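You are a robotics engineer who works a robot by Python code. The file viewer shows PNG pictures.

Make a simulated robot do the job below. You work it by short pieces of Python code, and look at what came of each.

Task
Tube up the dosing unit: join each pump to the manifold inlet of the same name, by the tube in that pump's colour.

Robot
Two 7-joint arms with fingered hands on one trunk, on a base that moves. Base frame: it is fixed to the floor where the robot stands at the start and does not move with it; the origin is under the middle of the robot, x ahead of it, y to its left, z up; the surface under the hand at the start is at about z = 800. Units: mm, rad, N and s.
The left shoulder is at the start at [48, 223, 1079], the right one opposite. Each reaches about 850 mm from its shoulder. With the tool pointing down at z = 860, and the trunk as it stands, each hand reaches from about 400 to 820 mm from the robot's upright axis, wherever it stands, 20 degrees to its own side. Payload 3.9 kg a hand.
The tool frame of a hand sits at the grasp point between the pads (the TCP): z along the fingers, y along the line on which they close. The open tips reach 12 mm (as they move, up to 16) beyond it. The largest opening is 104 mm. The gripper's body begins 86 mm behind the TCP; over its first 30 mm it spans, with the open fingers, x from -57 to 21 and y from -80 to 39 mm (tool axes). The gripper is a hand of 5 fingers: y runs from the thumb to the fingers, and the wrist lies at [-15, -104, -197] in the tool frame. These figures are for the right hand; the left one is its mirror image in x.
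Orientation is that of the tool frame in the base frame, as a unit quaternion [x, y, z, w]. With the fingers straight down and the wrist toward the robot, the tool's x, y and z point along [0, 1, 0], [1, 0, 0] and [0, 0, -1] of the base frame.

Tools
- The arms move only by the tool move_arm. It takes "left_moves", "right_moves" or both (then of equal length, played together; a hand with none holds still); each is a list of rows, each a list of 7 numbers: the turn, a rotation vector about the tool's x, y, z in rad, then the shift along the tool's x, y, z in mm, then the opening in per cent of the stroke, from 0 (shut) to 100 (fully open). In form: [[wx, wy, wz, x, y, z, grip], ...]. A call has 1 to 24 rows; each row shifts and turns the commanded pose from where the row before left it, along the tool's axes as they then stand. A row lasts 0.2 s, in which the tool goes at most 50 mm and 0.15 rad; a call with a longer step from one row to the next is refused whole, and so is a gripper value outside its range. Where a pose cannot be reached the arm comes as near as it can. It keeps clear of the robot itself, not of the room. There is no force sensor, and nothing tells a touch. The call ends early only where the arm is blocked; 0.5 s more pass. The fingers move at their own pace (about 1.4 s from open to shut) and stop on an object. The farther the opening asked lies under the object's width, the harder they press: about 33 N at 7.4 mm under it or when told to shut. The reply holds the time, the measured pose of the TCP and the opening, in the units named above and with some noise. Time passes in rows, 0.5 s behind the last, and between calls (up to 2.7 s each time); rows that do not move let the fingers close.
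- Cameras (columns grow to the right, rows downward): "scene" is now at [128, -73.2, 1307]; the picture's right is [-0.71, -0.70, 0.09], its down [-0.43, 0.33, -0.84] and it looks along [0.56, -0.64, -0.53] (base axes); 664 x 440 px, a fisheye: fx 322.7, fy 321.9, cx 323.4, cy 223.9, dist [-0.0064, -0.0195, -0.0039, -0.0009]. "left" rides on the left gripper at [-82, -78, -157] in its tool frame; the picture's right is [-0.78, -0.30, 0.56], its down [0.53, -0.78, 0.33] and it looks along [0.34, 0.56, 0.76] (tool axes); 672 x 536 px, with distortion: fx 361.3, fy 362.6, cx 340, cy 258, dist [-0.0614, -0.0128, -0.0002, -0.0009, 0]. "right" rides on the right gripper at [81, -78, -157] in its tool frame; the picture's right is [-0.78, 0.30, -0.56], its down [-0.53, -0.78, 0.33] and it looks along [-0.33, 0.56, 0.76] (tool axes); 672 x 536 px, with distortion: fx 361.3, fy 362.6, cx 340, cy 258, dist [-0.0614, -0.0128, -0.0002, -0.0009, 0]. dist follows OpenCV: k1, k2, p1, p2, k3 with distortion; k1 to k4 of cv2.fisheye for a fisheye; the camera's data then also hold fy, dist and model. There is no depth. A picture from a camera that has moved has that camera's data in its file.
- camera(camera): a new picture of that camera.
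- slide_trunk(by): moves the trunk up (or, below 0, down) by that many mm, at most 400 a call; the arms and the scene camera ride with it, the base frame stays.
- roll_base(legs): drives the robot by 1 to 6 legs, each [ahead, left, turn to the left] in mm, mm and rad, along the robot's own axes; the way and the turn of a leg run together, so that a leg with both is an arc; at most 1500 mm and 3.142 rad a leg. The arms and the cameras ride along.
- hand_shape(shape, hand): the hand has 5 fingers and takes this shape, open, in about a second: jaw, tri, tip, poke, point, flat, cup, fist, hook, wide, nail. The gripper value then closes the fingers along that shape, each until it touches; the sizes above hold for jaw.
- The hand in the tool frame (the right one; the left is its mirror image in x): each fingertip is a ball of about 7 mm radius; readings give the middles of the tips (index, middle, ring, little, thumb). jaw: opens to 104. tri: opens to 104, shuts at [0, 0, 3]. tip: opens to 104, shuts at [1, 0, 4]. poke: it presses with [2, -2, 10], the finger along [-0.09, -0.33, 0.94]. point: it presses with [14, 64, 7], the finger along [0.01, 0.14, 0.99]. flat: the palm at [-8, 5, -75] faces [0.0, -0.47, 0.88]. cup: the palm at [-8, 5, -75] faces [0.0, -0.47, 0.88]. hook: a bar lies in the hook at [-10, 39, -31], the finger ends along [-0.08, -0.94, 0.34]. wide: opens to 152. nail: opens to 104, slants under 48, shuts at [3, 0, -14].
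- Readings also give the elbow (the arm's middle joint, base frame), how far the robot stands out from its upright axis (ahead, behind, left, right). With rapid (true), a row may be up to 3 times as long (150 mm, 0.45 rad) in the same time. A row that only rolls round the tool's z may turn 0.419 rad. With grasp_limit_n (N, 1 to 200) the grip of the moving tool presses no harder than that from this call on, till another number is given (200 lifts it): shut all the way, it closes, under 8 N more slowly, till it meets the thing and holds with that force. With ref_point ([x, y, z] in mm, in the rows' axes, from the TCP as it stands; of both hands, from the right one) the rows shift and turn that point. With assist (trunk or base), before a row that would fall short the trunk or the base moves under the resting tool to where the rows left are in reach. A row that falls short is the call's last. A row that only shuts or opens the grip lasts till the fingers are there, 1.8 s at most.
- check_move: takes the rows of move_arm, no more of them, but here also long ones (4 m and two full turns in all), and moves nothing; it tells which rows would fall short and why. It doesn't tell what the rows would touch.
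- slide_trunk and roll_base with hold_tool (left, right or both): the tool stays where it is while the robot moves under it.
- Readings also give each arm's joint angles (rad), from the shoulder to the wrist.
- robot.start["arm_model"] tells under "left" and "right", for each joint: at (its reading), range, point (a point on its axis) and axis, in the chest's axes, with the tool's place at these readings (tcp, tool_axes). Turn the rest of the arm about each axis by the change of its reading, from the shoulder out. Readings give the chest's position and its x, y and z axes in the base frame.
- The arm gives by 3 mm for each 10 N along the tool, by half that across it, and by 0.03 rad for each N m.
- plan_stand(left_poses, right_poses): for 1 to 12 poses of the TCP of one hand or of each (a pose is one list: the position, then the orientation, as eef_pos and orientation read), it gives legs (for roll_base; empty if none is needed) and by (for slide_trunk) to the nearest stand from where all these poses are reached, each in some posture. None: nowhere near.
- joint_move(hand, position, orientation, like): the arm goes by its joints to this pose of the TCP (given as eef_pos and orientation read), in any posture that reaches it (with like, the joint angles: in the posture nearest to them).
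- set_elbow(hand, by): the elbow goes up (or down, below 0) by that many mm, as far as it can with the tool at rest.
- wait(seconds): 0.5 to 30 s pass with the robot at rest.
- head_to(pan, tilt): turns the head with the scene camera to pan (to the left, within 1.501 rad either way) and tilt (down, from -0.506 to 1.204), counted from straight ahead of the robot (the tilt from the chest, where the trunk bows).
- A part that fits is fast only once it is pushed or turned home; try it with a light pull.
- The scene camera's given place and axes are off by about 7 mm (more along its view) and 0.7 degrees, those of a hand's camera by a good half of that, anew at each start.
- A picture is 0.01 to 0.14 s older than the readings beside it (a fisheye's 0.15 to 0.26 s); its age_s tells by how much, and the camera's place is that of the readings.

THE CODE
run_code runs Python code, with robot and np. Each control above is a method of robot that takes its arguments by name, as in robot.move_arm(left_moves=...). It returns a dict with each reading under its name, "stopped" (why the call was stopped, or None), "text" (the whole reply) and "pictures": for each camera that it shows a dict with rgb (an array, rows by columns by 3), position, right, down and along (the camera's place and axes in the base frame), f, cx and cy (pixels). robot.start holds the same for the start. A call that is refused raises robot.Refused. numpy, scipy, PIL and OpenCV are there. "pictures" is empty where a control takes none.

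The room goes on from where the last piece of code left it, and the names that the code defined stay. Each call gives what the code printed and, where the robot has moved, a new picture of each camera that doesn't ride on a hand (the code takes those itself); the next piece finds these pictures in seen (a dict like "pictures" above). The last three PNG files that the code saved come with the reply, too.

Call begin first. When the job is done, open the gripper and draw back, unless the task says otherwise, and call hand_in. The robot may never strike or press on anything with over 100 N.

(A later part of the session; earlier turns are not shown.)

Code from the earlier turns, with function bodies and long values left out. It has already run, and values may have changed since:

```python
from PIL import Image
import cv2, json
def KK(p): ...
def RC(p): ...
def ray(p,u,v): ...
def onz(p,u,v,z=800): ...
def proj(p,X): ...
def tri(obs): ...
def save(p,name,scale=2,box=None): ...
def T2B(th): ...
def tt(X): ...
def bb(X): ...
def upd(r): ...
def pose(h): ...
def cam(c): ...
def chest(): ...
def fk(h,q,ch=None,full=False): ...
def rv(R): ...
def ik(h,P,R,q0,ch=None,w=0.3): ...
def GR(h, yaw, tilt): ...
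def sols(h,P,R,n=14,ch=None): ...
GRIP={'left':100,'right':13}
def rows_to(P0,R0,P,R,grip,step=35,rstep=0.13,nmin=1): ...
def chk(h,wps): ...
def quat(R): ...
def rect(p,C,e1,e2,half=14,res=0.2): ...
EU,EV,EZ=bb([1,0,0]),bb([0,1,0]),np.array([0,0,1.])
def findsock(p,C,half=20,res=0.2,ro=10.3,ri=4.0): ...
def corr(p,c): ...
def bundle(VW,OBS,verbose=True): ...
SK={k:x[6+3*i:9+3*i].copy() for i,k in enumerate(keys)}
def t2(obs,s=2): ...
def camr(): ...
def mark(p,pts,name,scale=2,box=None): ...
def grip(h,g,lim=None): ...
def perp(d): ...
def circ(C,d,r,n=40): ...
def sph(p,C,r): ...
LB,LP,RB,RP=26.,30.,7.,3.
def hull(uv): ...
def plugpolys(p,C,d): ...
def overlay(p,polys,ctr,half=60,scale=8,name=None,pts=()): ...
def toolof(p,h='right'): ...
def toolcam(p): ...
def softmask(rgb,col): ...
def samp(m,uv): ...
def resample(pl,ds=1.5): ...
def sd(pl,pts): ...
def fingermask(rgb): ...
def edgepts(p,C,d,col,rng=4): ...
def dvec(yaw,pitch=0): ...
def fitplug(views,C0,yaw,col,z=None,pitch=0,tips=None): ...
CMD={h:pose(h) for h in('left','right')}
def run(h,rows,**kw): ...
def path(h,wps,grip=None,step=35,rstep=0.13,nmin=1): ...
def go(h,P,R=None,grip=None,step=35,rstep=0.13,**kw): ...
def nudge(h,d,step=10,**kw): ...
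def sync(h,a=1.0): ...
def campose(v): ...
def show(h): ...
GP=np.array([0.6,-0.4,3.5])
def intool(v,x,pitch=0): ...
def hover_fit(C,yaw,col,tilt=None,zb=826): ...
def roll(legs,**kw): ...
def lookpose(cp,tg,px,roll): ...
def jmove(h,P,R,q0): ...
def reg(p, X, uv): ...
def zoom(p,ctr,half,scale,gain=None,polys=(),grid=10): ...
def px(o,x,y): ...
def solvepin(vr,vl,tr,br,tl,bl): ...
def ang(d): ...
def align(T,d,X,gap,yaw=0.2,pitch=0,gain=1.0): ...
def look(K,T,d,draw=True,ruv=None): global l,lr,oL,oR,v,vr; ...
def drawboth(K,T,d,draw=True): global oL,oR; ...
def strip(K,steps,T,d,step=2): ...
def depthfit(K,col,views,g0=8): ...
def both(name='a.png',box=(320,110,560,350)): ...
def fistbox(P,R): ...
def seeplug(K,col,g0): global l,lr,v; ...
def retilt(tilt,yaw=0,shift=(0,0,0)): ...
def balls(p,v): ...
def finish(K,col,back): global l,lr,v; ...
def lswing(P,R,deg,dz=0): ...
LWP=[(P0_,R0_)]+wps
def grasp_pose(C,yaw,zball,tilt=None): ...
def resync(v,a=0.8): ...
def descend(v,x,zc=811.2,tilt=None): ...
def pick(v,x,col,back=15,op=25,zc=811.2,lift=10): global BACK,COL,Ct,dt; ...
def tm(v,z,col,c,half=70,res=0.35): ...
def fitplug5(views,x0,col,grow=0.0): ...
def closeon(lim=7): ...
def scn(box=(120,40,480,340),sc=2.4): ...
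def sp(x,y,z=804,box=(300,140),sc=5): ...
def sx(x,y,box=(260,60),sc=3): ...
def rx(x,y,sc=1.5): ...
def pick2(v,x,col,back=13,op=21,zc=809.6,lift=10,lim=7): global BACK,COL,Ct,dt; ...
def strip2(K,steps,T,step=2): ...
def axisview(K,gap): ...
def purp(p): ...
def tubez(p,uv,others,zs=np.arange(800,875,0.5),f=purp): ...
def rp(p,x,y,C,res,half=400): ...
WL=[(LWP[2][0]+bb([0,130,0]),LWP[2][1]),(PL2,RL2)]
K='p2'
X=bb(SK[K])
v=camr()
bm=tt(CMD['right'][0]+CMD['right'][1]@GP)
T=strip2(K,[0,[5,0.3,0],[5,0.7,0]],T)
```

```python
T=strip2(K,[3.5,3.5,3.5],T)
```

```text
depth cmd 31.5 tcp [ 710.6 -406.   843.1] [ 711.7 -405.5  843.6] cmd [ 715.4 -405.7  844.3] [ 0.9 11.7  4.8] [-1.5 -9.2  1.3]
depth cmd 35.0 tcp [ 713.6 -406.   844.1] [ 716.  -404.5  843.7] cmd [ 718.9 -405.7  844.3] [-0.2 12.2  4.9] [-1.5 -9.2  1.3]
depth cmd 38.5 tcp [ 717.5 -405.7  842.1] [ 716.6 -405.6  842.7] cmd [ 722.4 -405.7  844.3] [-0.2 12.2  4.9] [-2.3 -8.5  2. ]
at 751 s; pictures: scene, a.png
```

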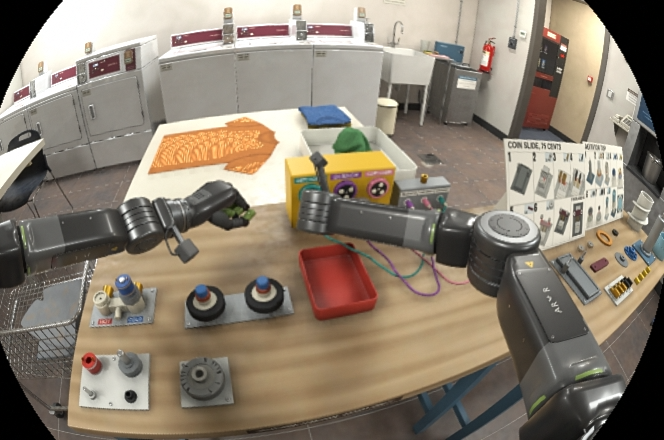

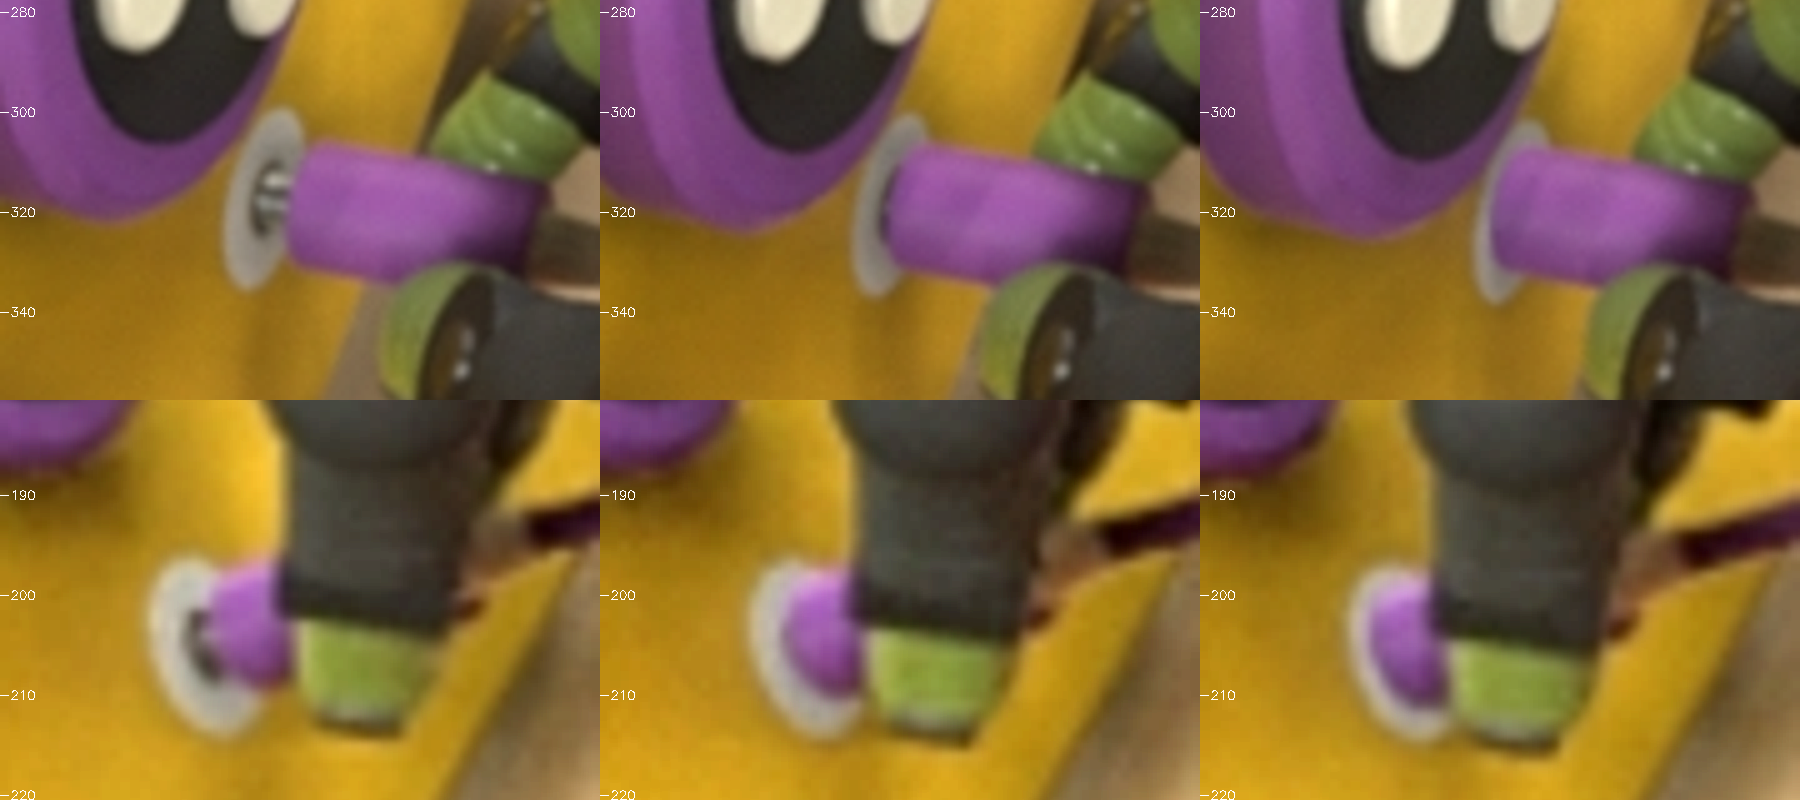

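```python
T=strip2(K,[2.5,2.5],T)
```

```text
depth cmd 41.0 tcp [ 716.  -405.4  844.6] [ 717.8 -403.6  843.1] cmd [ 724.9 -405.7  844.3] [-0.2 12.2  4.9] [-2.3 -8.5  2. ]
depth cmd 43.5 tcp [ 717.9 -405.5  843.6] [ 720.1 -405.2  844.1] cmd [ 727.4 -405.7  844.3] [ 0.8 12.9  4.7] [-3.1 -9.1  2.4]
at 752 s; pictures: scene, a.png
```

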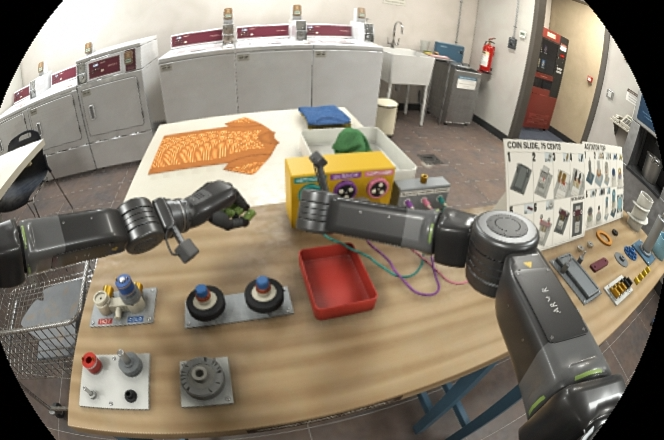

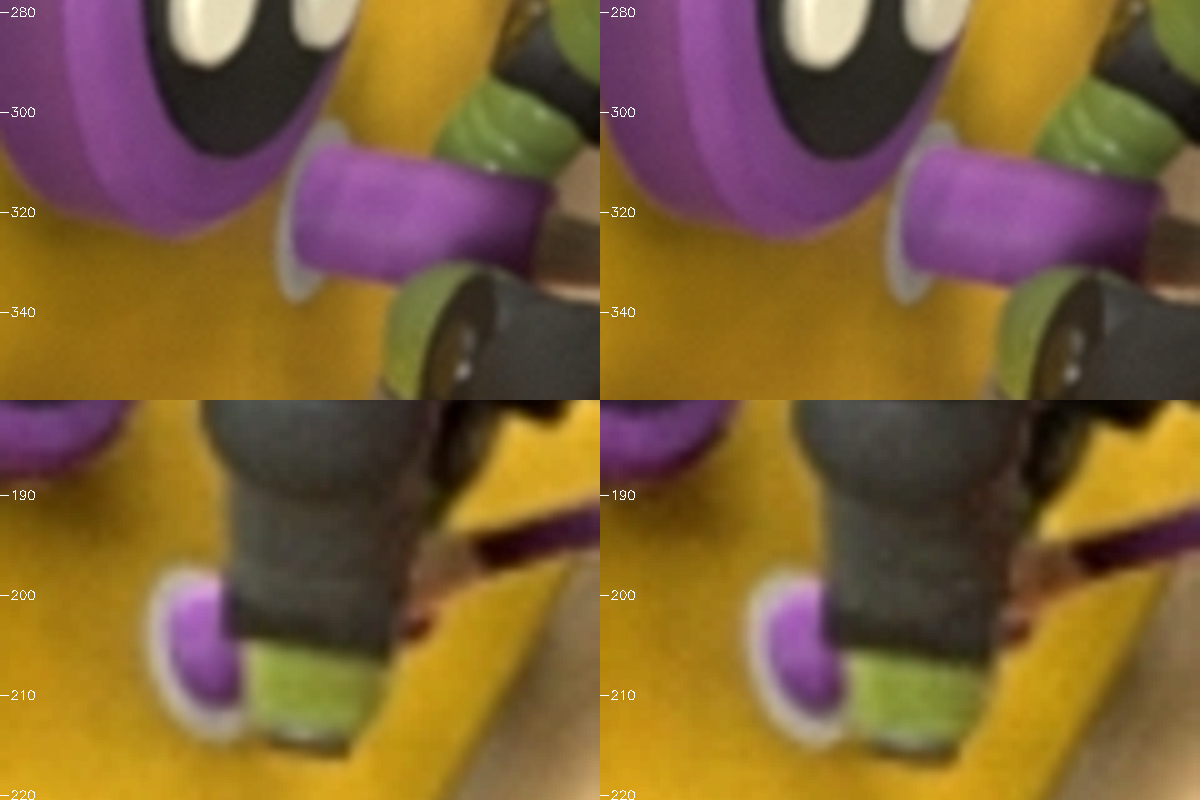

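```python
nudge('right',[-6,-0.6,0],step=3)
finish(K,'purple',7)
```

```text
right pos [ 716.  -406.5  842.1] cmd [ 714.4 -406.3  844.3] rot err mrad [-3.3  2.2  5.6] w 4.9 q [1.57, 0.44, -1.68, 1.26, 0.54, -1.52, 2.82] elbow [ 351.1 -503.8 1036.8]
[[0.6, 11.8, 4.8], [-7.6, -3.9, -58.8], [-25.2, -4.5, -66.6], [-37.0, -5.1, -71.6], [-1.1, -8.7, 2.0]]
width 27.0 [[0.1, 20.9, 3.3], [-9.5, -3.9, -49.2], [-24.8, -6.8, -56.1], [-37.6, -7.8, -62.9], [-0.2, -21.5, 2.7]]
at 758 s; pictures: scene, a.png
```

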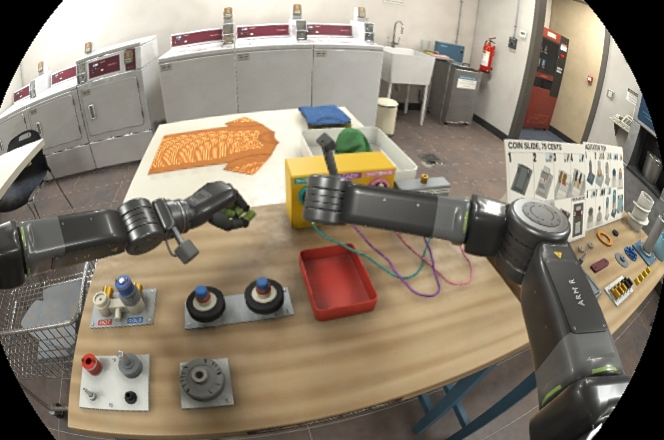

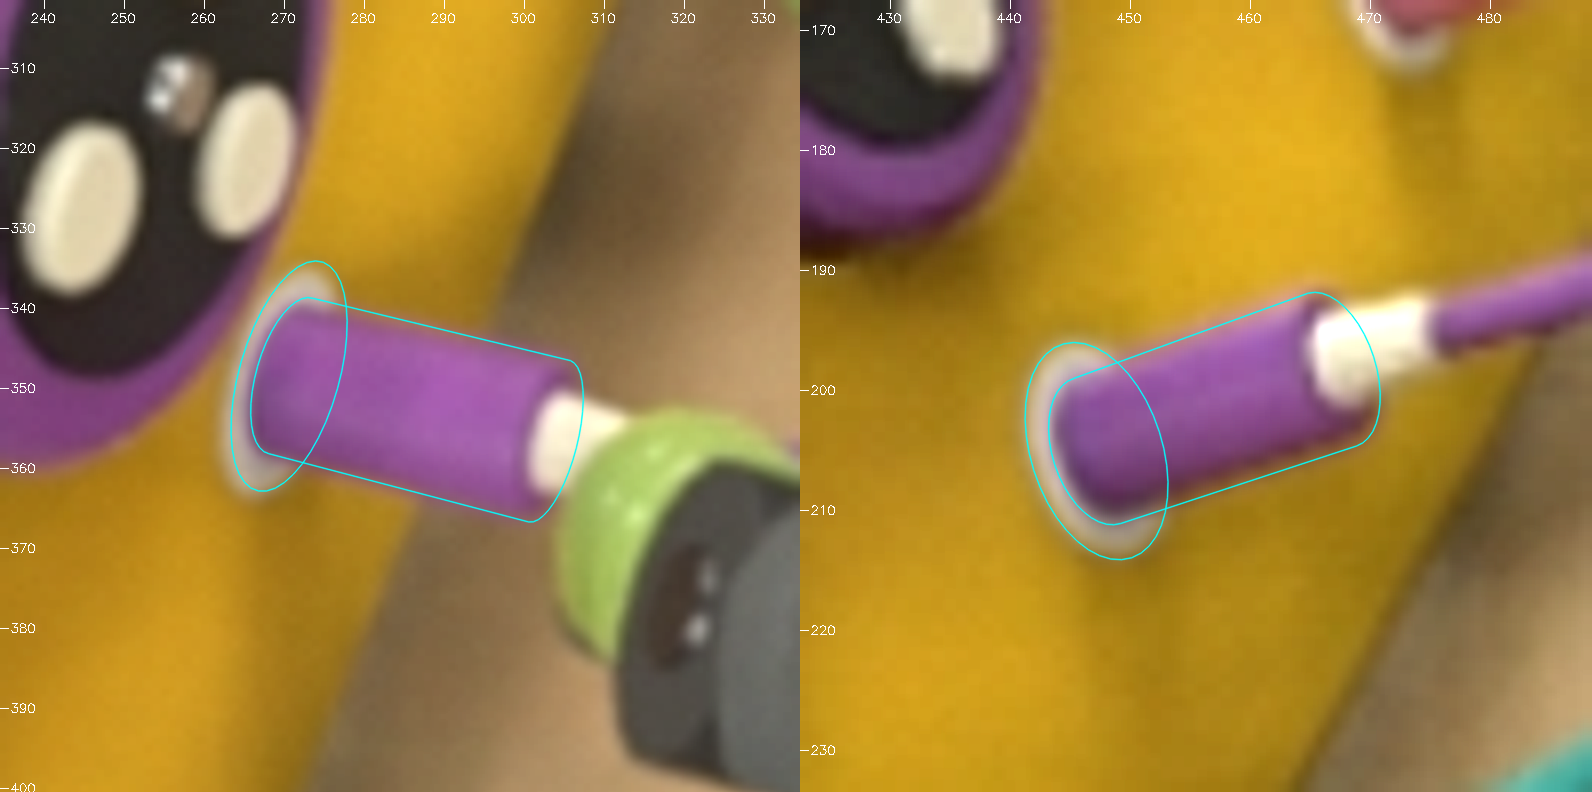

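```python
go('right',bb([600,-410,970]),GR('right',15,30),step=20)
W=[WL[0],(LWP[3][0]+bb([0,85,0]),LWP[3][1])]
run('left',path('left',W,step=30,rstep=0.12)); show('left')
W=[(bb([520,-400,980]),GR('right',50,15)),(bb([470,-370,960]),GR('right',90,0))]
chk('right',W); run('right',path('right',W,step=25)); show('right')
v=camr(); s=cam('scene'); s0=robot.start['pictures']['scene']
ims=[]
for p in (s0,s,v):
    im=rect(p,bb([590,-350,841]),-EV,-EU,180,0.6)[0].copy()
    for c,col in(((636,-351),(0,255,255)),((543,-334),(255,255,0))):
        x0=300-(c[1]+350)/0.6; y0=300-(c[0]-590)/0.6
        cv2.rectangle(im,(int(x0-100),int(y0-133)),(int(x0+100),int(y0+133)),col,1)
    ims.append(im)
Image.fromarray(np.hstack(ims)).save('a.png')
```

```text
left pos [ 728.1  148.2 1072. ] cmd [ 729.   146.  1075.3] rot err mrad [ 0.3 -6.5 -2.9] w 0.2 q [2.44, 0.76, -2.52, 1.37, -1.61, 0.08, -2.51] elbow [ 244.8  277.  1230.7]
4 rows: every row is in reach
right fingertips at the last pose, as now bent (base frame): [[325.0, -522.0, 955.0], [299.0, -521.0, 1007.0], [290.0, -535.0, 1014.0], [285.0, -545.0, 1021.0], [285.0, -506.0, 956.0]]
right pos [ 469.4 -367.9  959.4] cmd [ 470. -370.  960.] rot err mrad [-6.1 -1.7  4.3] w 27.0 q [1.95, 1.02, -1.56, 2.19, 1.2, -1.42, 1.2] elbow [ 230.2 -656.  1122.2]
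at 766 s; pictures: scene, a.png
```

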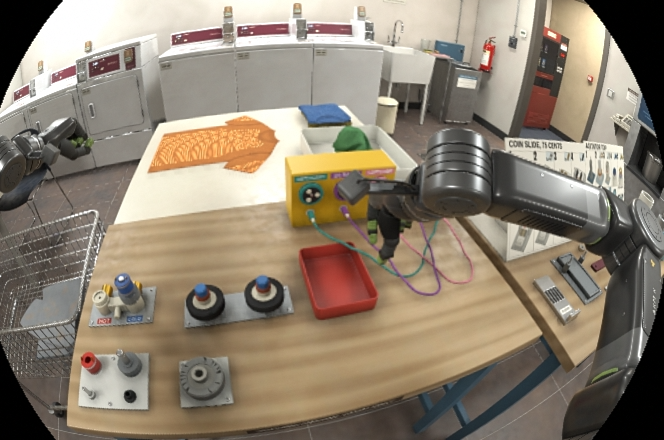

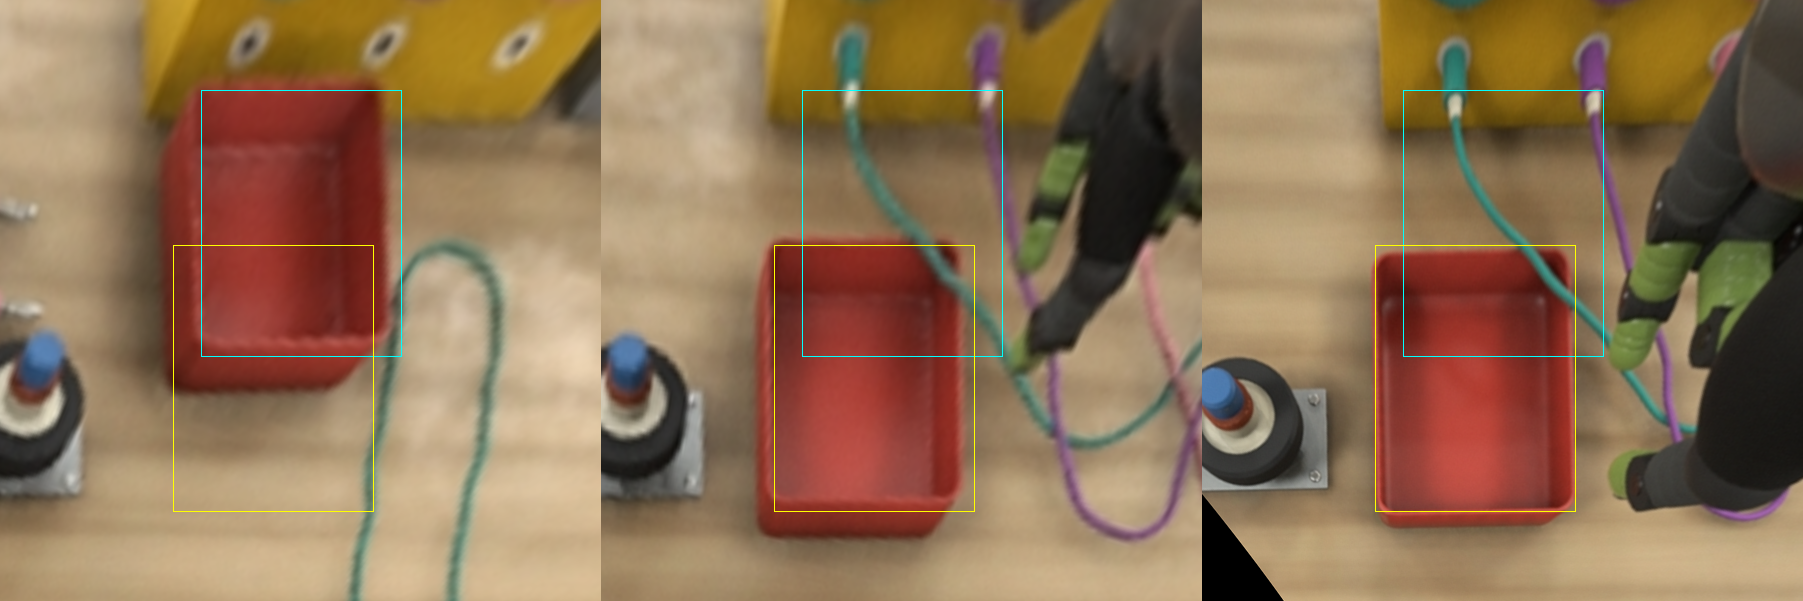

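```python
upd(robot.hand_shape(shape='tri',hand='right')); GRIP['right']=100
grip('right',34)
go('right',bb([465,-336,870]),GR('right',90,0),step=15)
v=camr(); resync(v,0.6)
go('right',bb([465,-336,832]),GR('right',90,0),step=7); show('right')
v2=camr()
Image.fromarray(np.hstack([zoom(p,(320,330),130,3,grid=50)[0] for p in (v,v2)])).save('a.png')
```

```text
width 32.7 [[7.8, 24.9, 4.0], [-8.2, 24.5, 4.1], [-25.0, -6.5, -54.6], [-36.1, -7.8, -61.6], [-0.3, -24.6, 3.1]]
resync [ 0.3  1.5 -0.6] [-4.9 -0.6  5.3]
right pos [ 466.5 -335.6  831. ] cmd [ 465. -336.  832.] rot err mrad [ 0.5  2.8 -0.2] w 34.4 q [1.69, 0.92, -1.74, 2.22, 0.81, -1.3, 1.43] elbow [ 260.2 -632.5 1074.2]
at 772 s; pictures: scene, a.png
```

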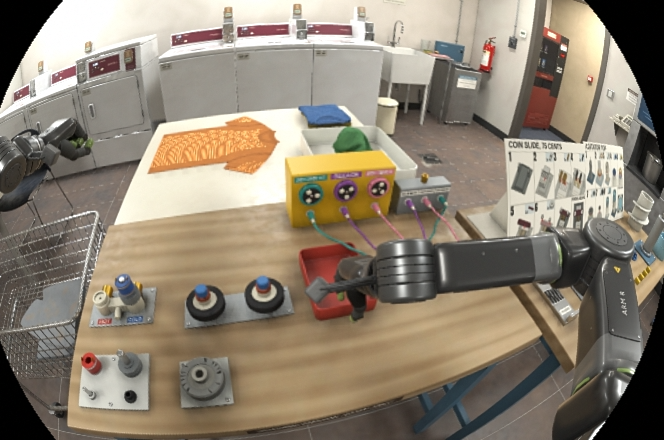

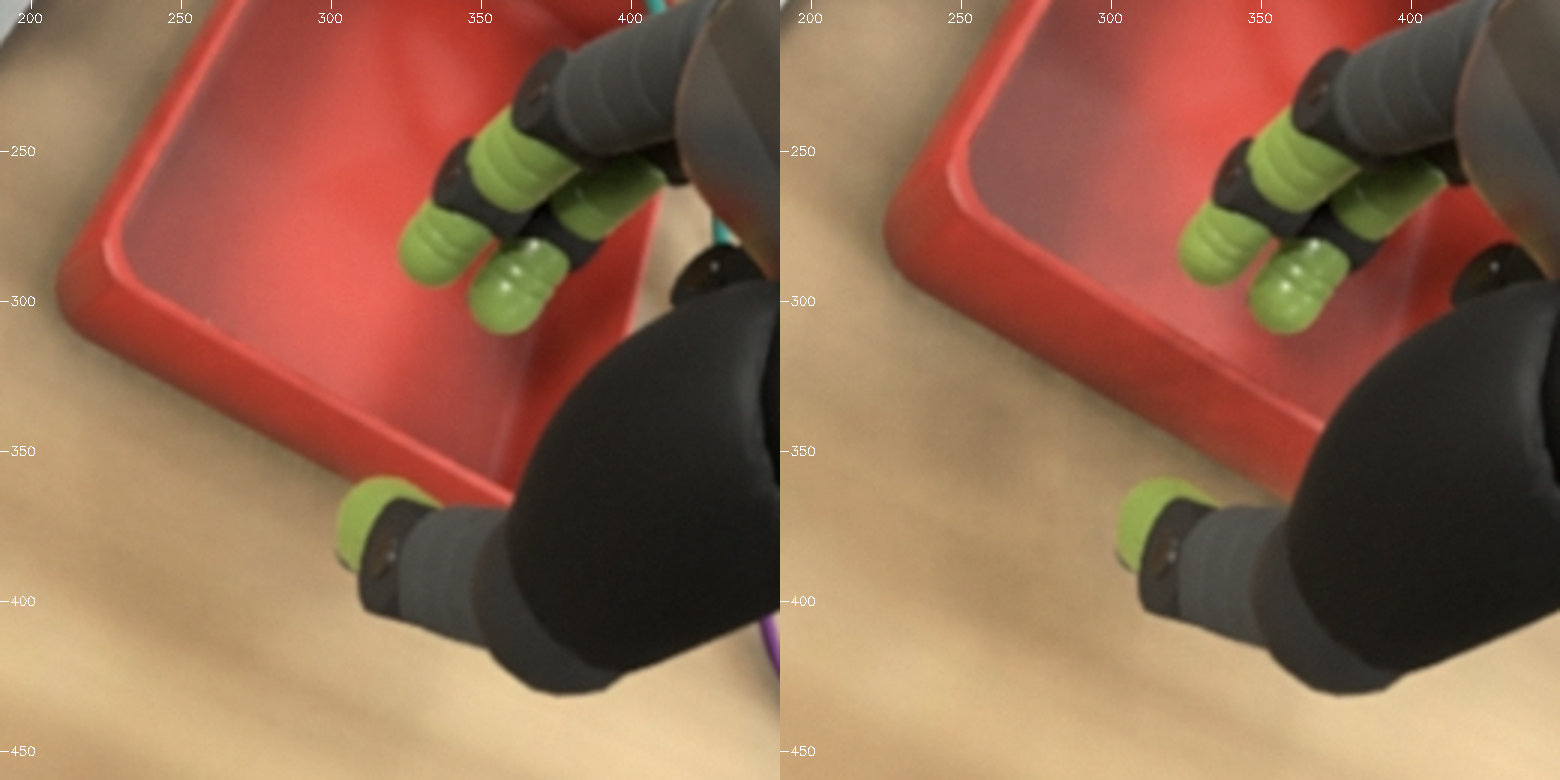

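```python
closeon(10)
va=camr()
nudge('right',[35,-2.5,0],step=4); show('right')
vb=camr()
def trayview(ps):
    ims=[]
    for p in ps:
        im=rect(p,bb([610,-350,841]),-EV,-EU,150,0.4)[0].copy()
        x0=375-(-349+350)/0.4; y0=375-(636-610)/0.4
        cv2.rectangle(im,(int(x0-148),int(y0-197)),(int(x0+148),int(y0+197)),(0,255,255),1); ims.append(im)
    Image.fromarray(np.hstack(ims)).save('a.png')
trayview([va,vb])
```

```text
width 0.0 [[7.7, 4.0, 4.2], [-8.5, 3.6, 3.9], [-24.5, -7.4, -61.5], [-36.2, -8.1, -67.2], [0.0, -10.2, 3.1]]
0.0 [[7.7, 4.0, 4.2], [-8.5, 3.6, 3.9], [-25.3, -5.1, -65.4], [-37.2, -5.6, -69.9], [0.0, -10.2, 3.1]]
right pos [ 500.6 -338.4  831.2] cmd [ 500.  -338.5  832. ] rot err mrad [ 0.5  2.8 -0.2] w 0.0 q [1.68, 0.88, -1.72, 2.09, 0.84, -1.24, 1.35] elbow [ 270.3 -625.3 1070.9]
at 778 s; pictures: scene, a.png
```

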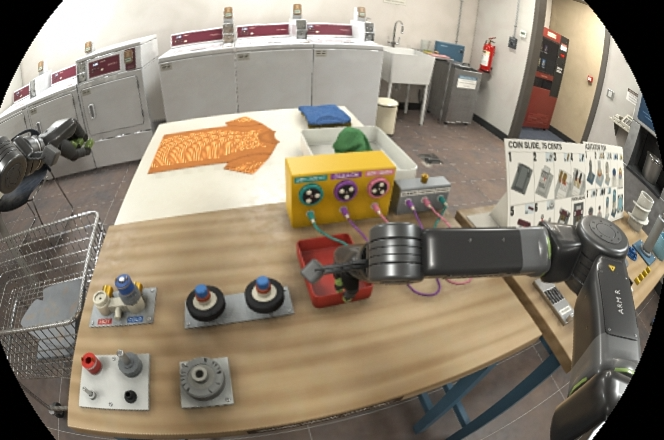

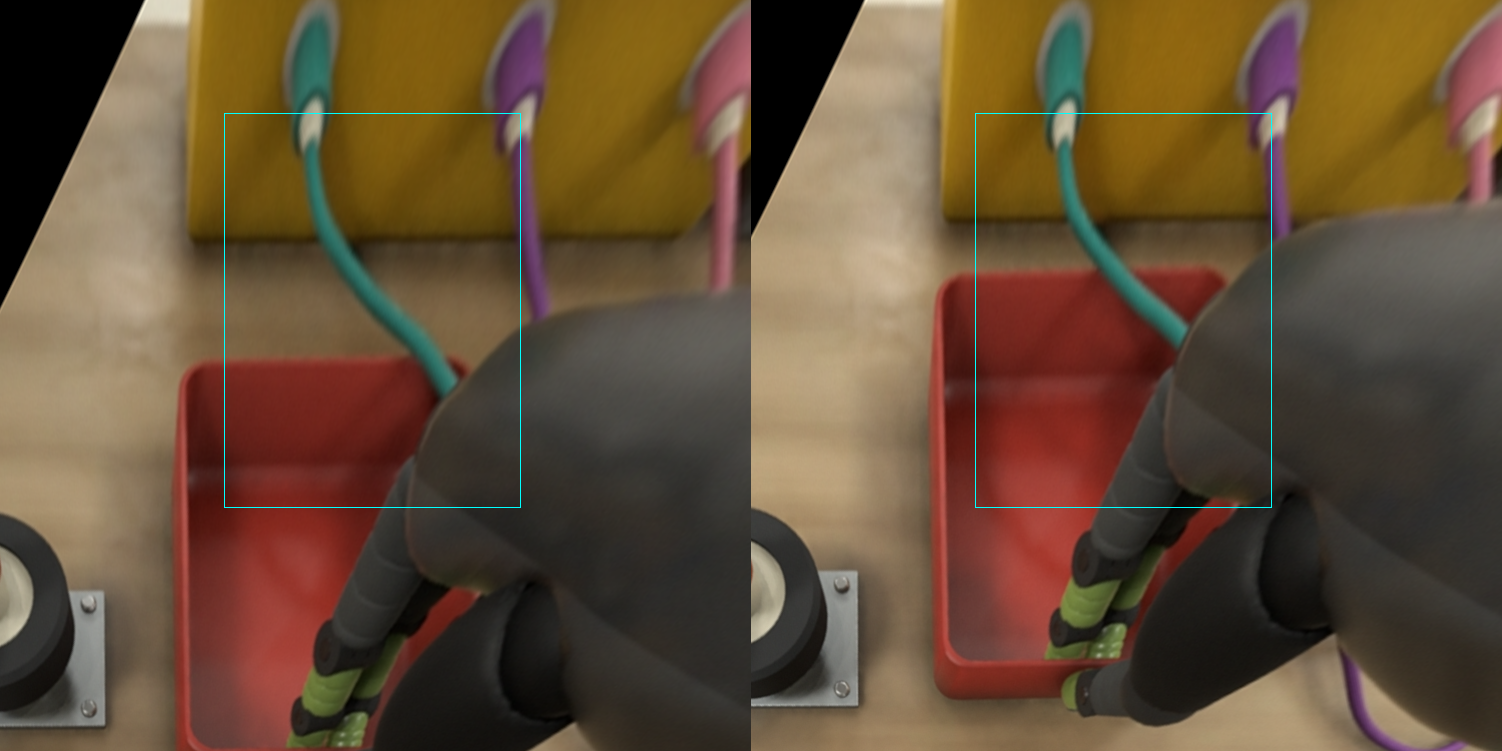

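```python
nudge('right',[20,-3,0],step=4); va=camr()
nudge('right',[16,-3,0],step=3); show('right'); vb=camr()
trayview([va,vb])
```

```text
right pos [ 537.5 -344.6  830.2] cmd [ 536.  -344.5  832. ] rot err mrad [ 0.5  2.8 -0.2] w 0.0 q [1.69, 0.84, -1.72, 1.95, 0.88, -1.18, 1.27] elbow [ 278.  -619.5 1076.6]
at 781 s; pictures: scene, a.png
```

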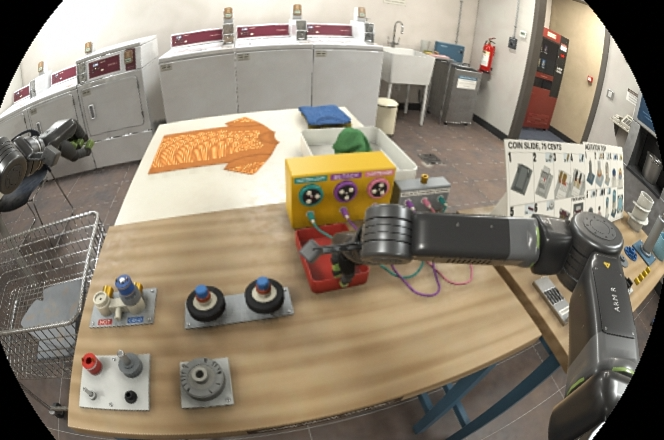

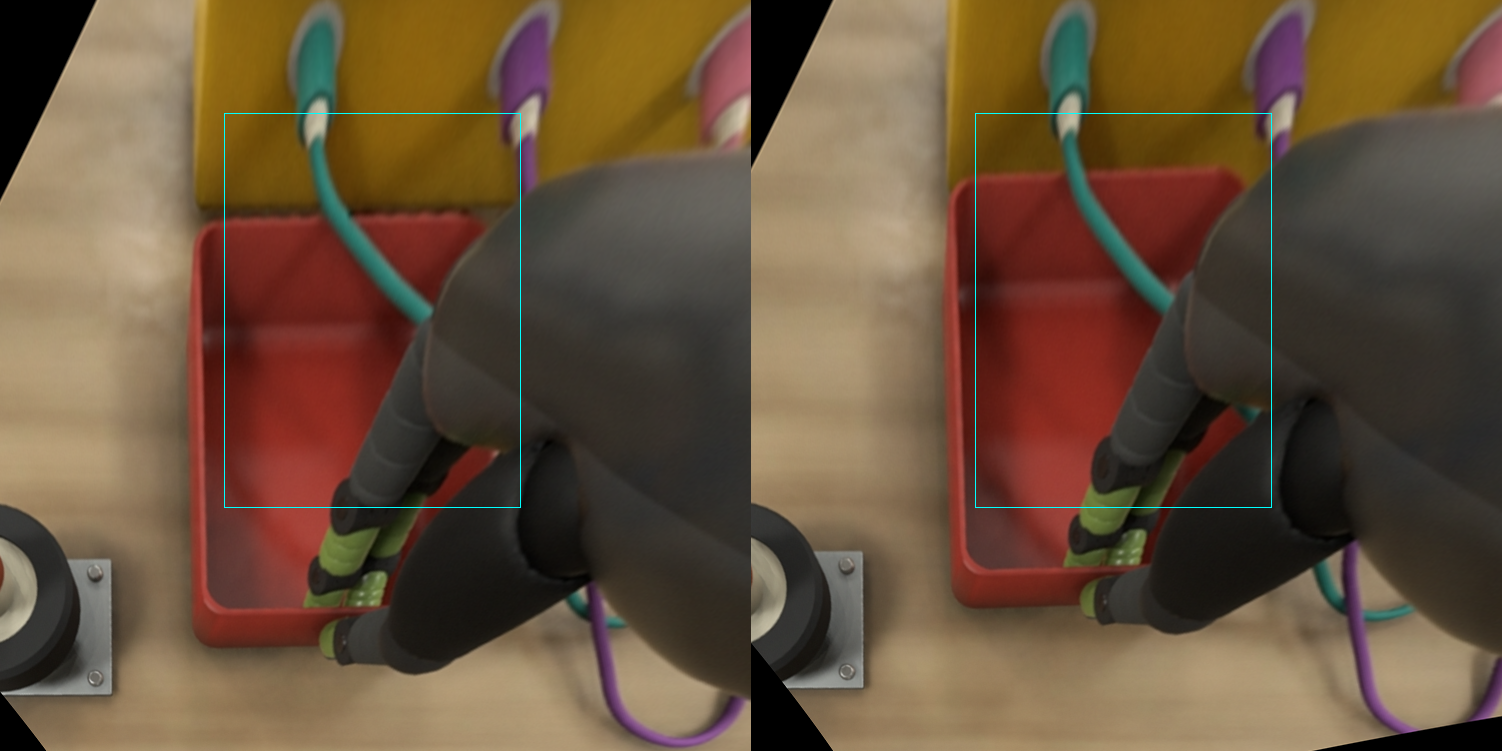

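```python
grip('right',34); upd(robot.wait(seconds=0.5))
nudge('right',[0,0,45],step=8)
go('right',bb([520,-380,960]),GR('right',60,10),step=20)
go('right',bb([520,-400,960]),GR('right',15,35),step=20)
v=camr(); s=cam('scene')
trayview([s0,v]); save(v,'r.png',1.6)
```

```text
width 35.0 [[8.8, 24.2, 4.0], [-8.3, 23.8, 4.2], [-24.8, -7.1, -56.3], [-35.5, -8.2, -63.8], [0.1, -25.9, 2.6]]
at 788 s; pictures: scene, a.png, r.png
```

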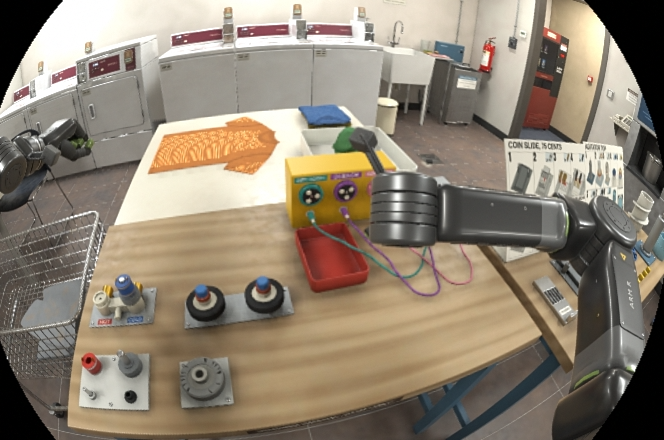

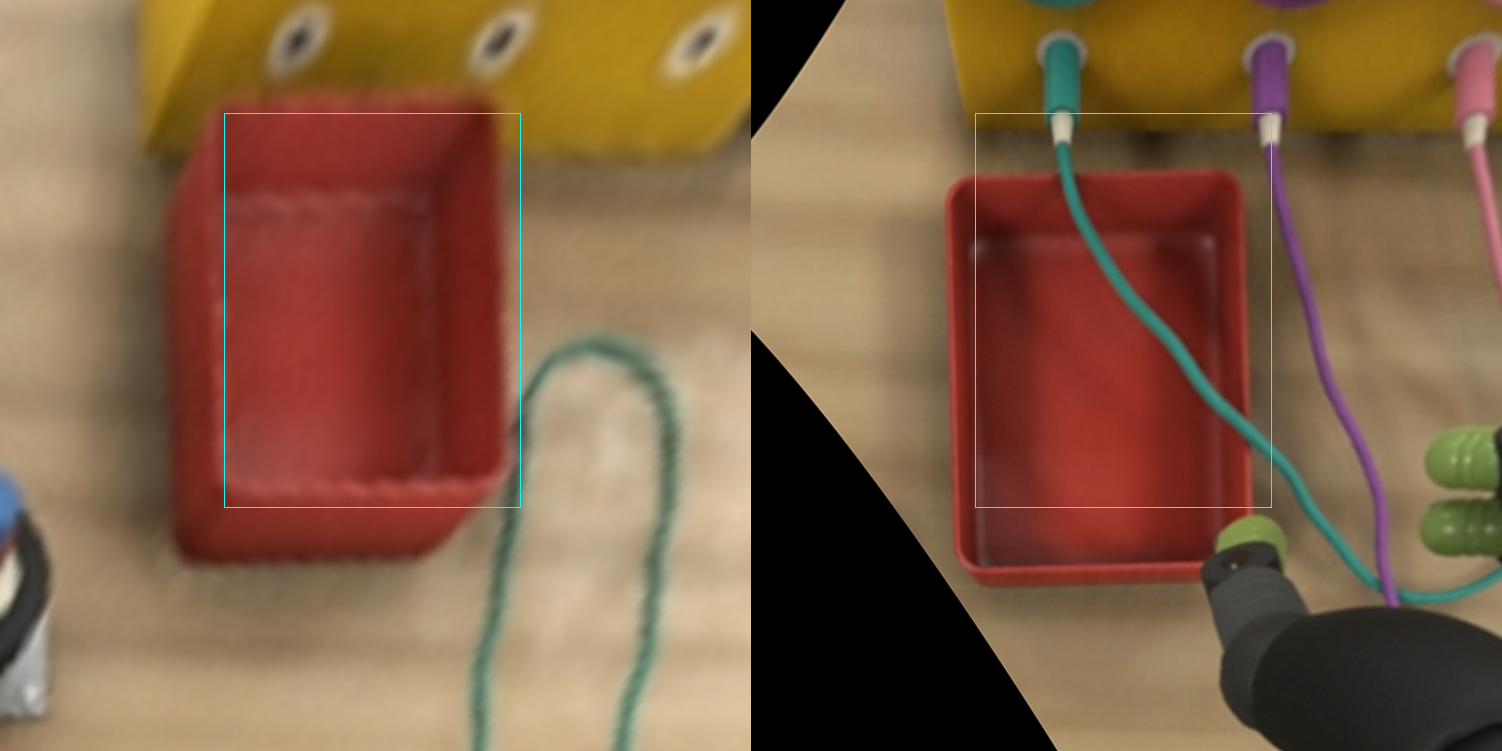

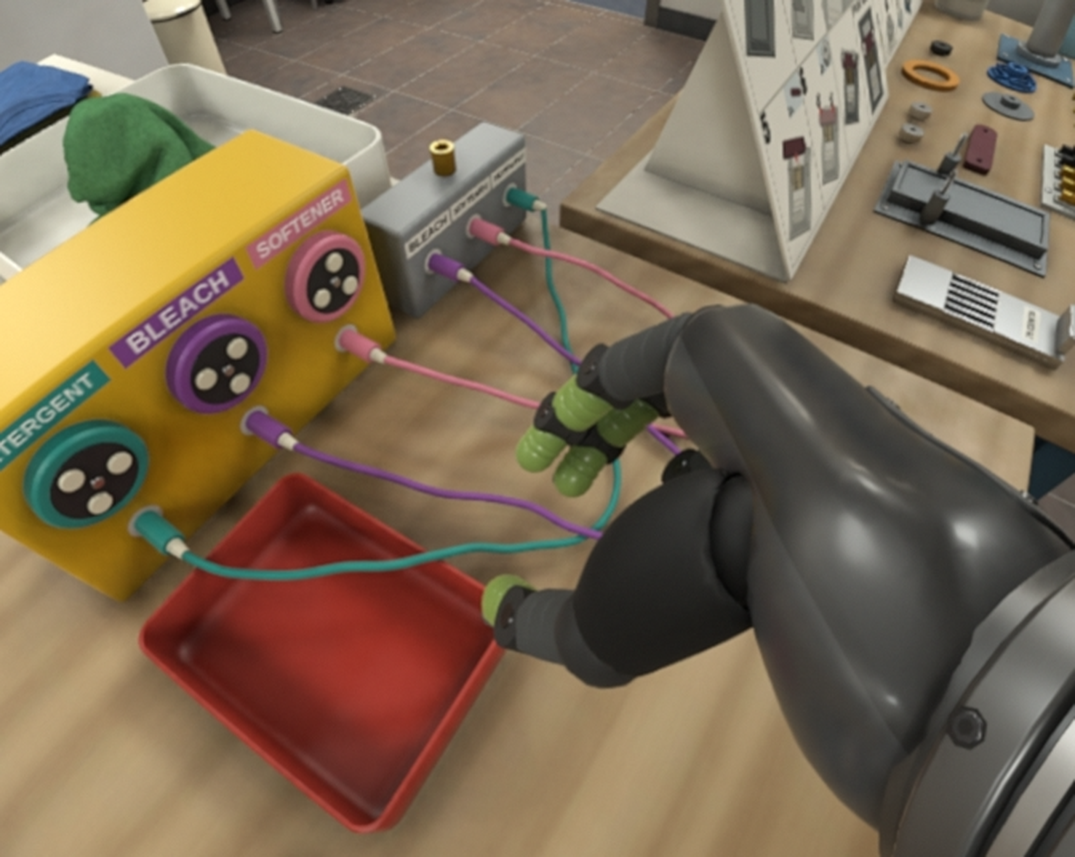

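```python
views={}
for K_,vv in (('p1',-385),('p2',-465),('p3',-545),('m1',-625),('m2',-625),('m3',-650)):
    go('right',bb([610,vv,925]),GR('right',0,35),step=20); views[K_]=camr()
tiles=[]
for K_,p in views.items():
    X_=bb(SK[K_]); uv,sc,_=findsock(p,X_)
    im=rect(p,X_-14*EU,-EV,-EU,36,0.16)[0].copy(); im=np.clip(im*(235/np.percentile(im.max(-1),99)),0,255).astype(np.uint8)
    y0=int((36-14)/0.16); y1=int((36-14+25.5)/0.16)
    for y in (y0,y1): cv2.line(im,(20,y),(120,y),(0,255,255),1); cv2.line(im,(330,y),(430,y),(0,255,255),1)
    cv2.putText(im,K_,(10,30),0,1,(255,255,255),2); tiles.append(im)
Image.fromarray(np.vstack([np.hstack(tiles[:3]),np.hstack(tiles[3:])])).save('a.png')
p=views['m2']; im=rect(p,bb([736,-636,850]),-EV,-EZ,85,0.17)[0][250:700]; Image.fromarray(im).save('b.png')
```

```text
at 796 s; pictures: scene, a.png, b.png
```

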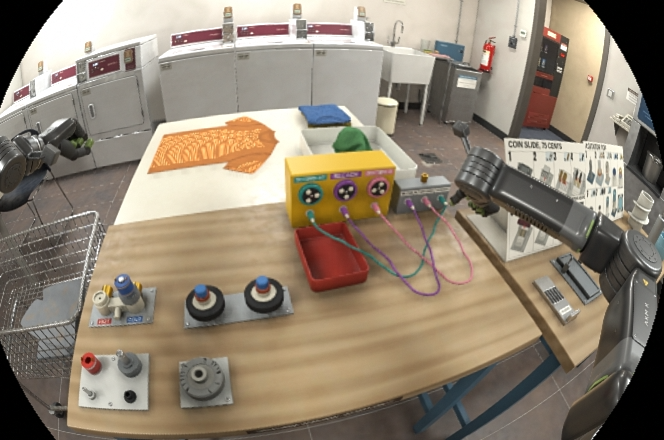

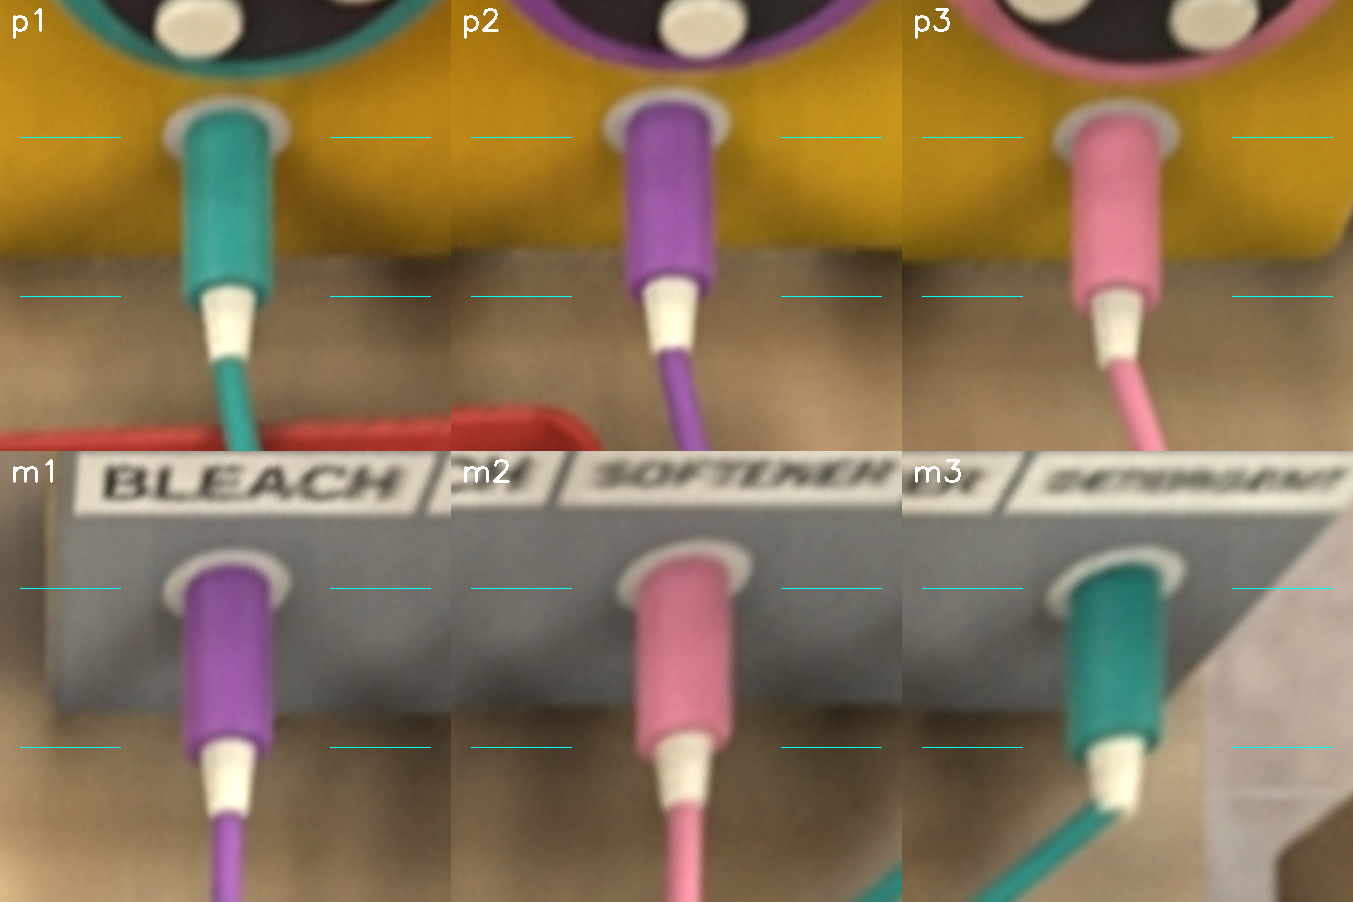

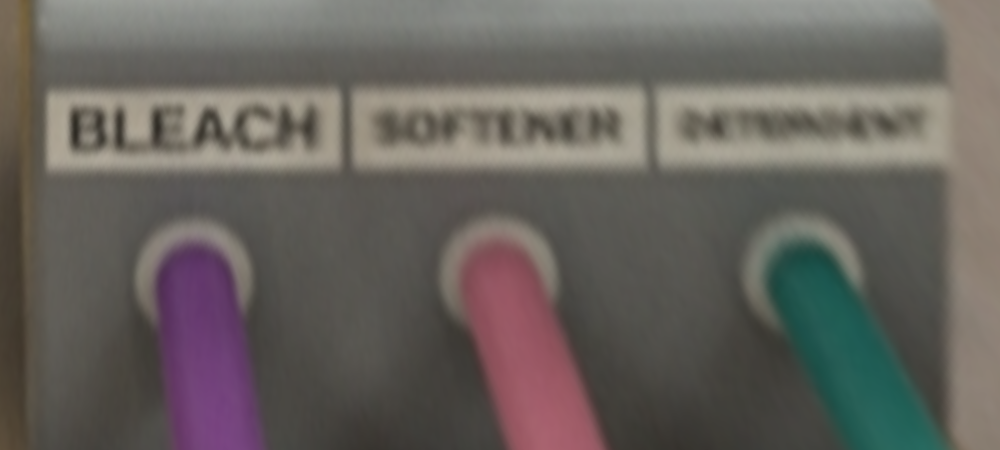

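```python
W=[(bb([540,-600,1000]),GR('right',10,35)),(bb([450,-590,1080]),GR('right',30,35))]
chk('right',W); run('right',path('right',W,step=25))
upd(robot.hand_shape(shape='jaw',hand='right')); GRIP['right']=100
upd(robot.hand_shape(shape='jaw',hand='left')); GRIP['left']=100
upd(robot.wait(seconds=2.0)); show('right'); show('left')
s=cam('scene'); save(s,'s.png',2); save(s0,'s0.png',2)
```

```text
3 rows: every row is in reach
right fingertips at the last pose, as now bent (base frame): [[222.0, -737.0, 1081.0], [207.0, -738.0, 1070.0], [155.0, -715.0, 1110.0], [142.0, -716.0, 1108.0], [206.0, -688.0, 1076.0]]
right pos [ 451.6 -590.3 1077.5] cmd [ 450. -590. 1080.] rot err mrad [-0.3  0.3  0.3] w 97.8 q [2.01, 1.55, -1.31, 2.14, 1.19, -1.53, 1.75] elbow [  67.7 -708.9 1090.2]
left pos [ 728.   148.3 1071.8] cmd [ 729.   146.  1075.3] rot err mrad [-0.8 -5.3 -0.7] w 98.1 q [2.44, 0.76, -2.52, 1.36, -1.58, 0.09, -2.55] elbow [ 248.5  276.4 1229.8]
at 803 s; pictures: scene, s.png, s0.png
```

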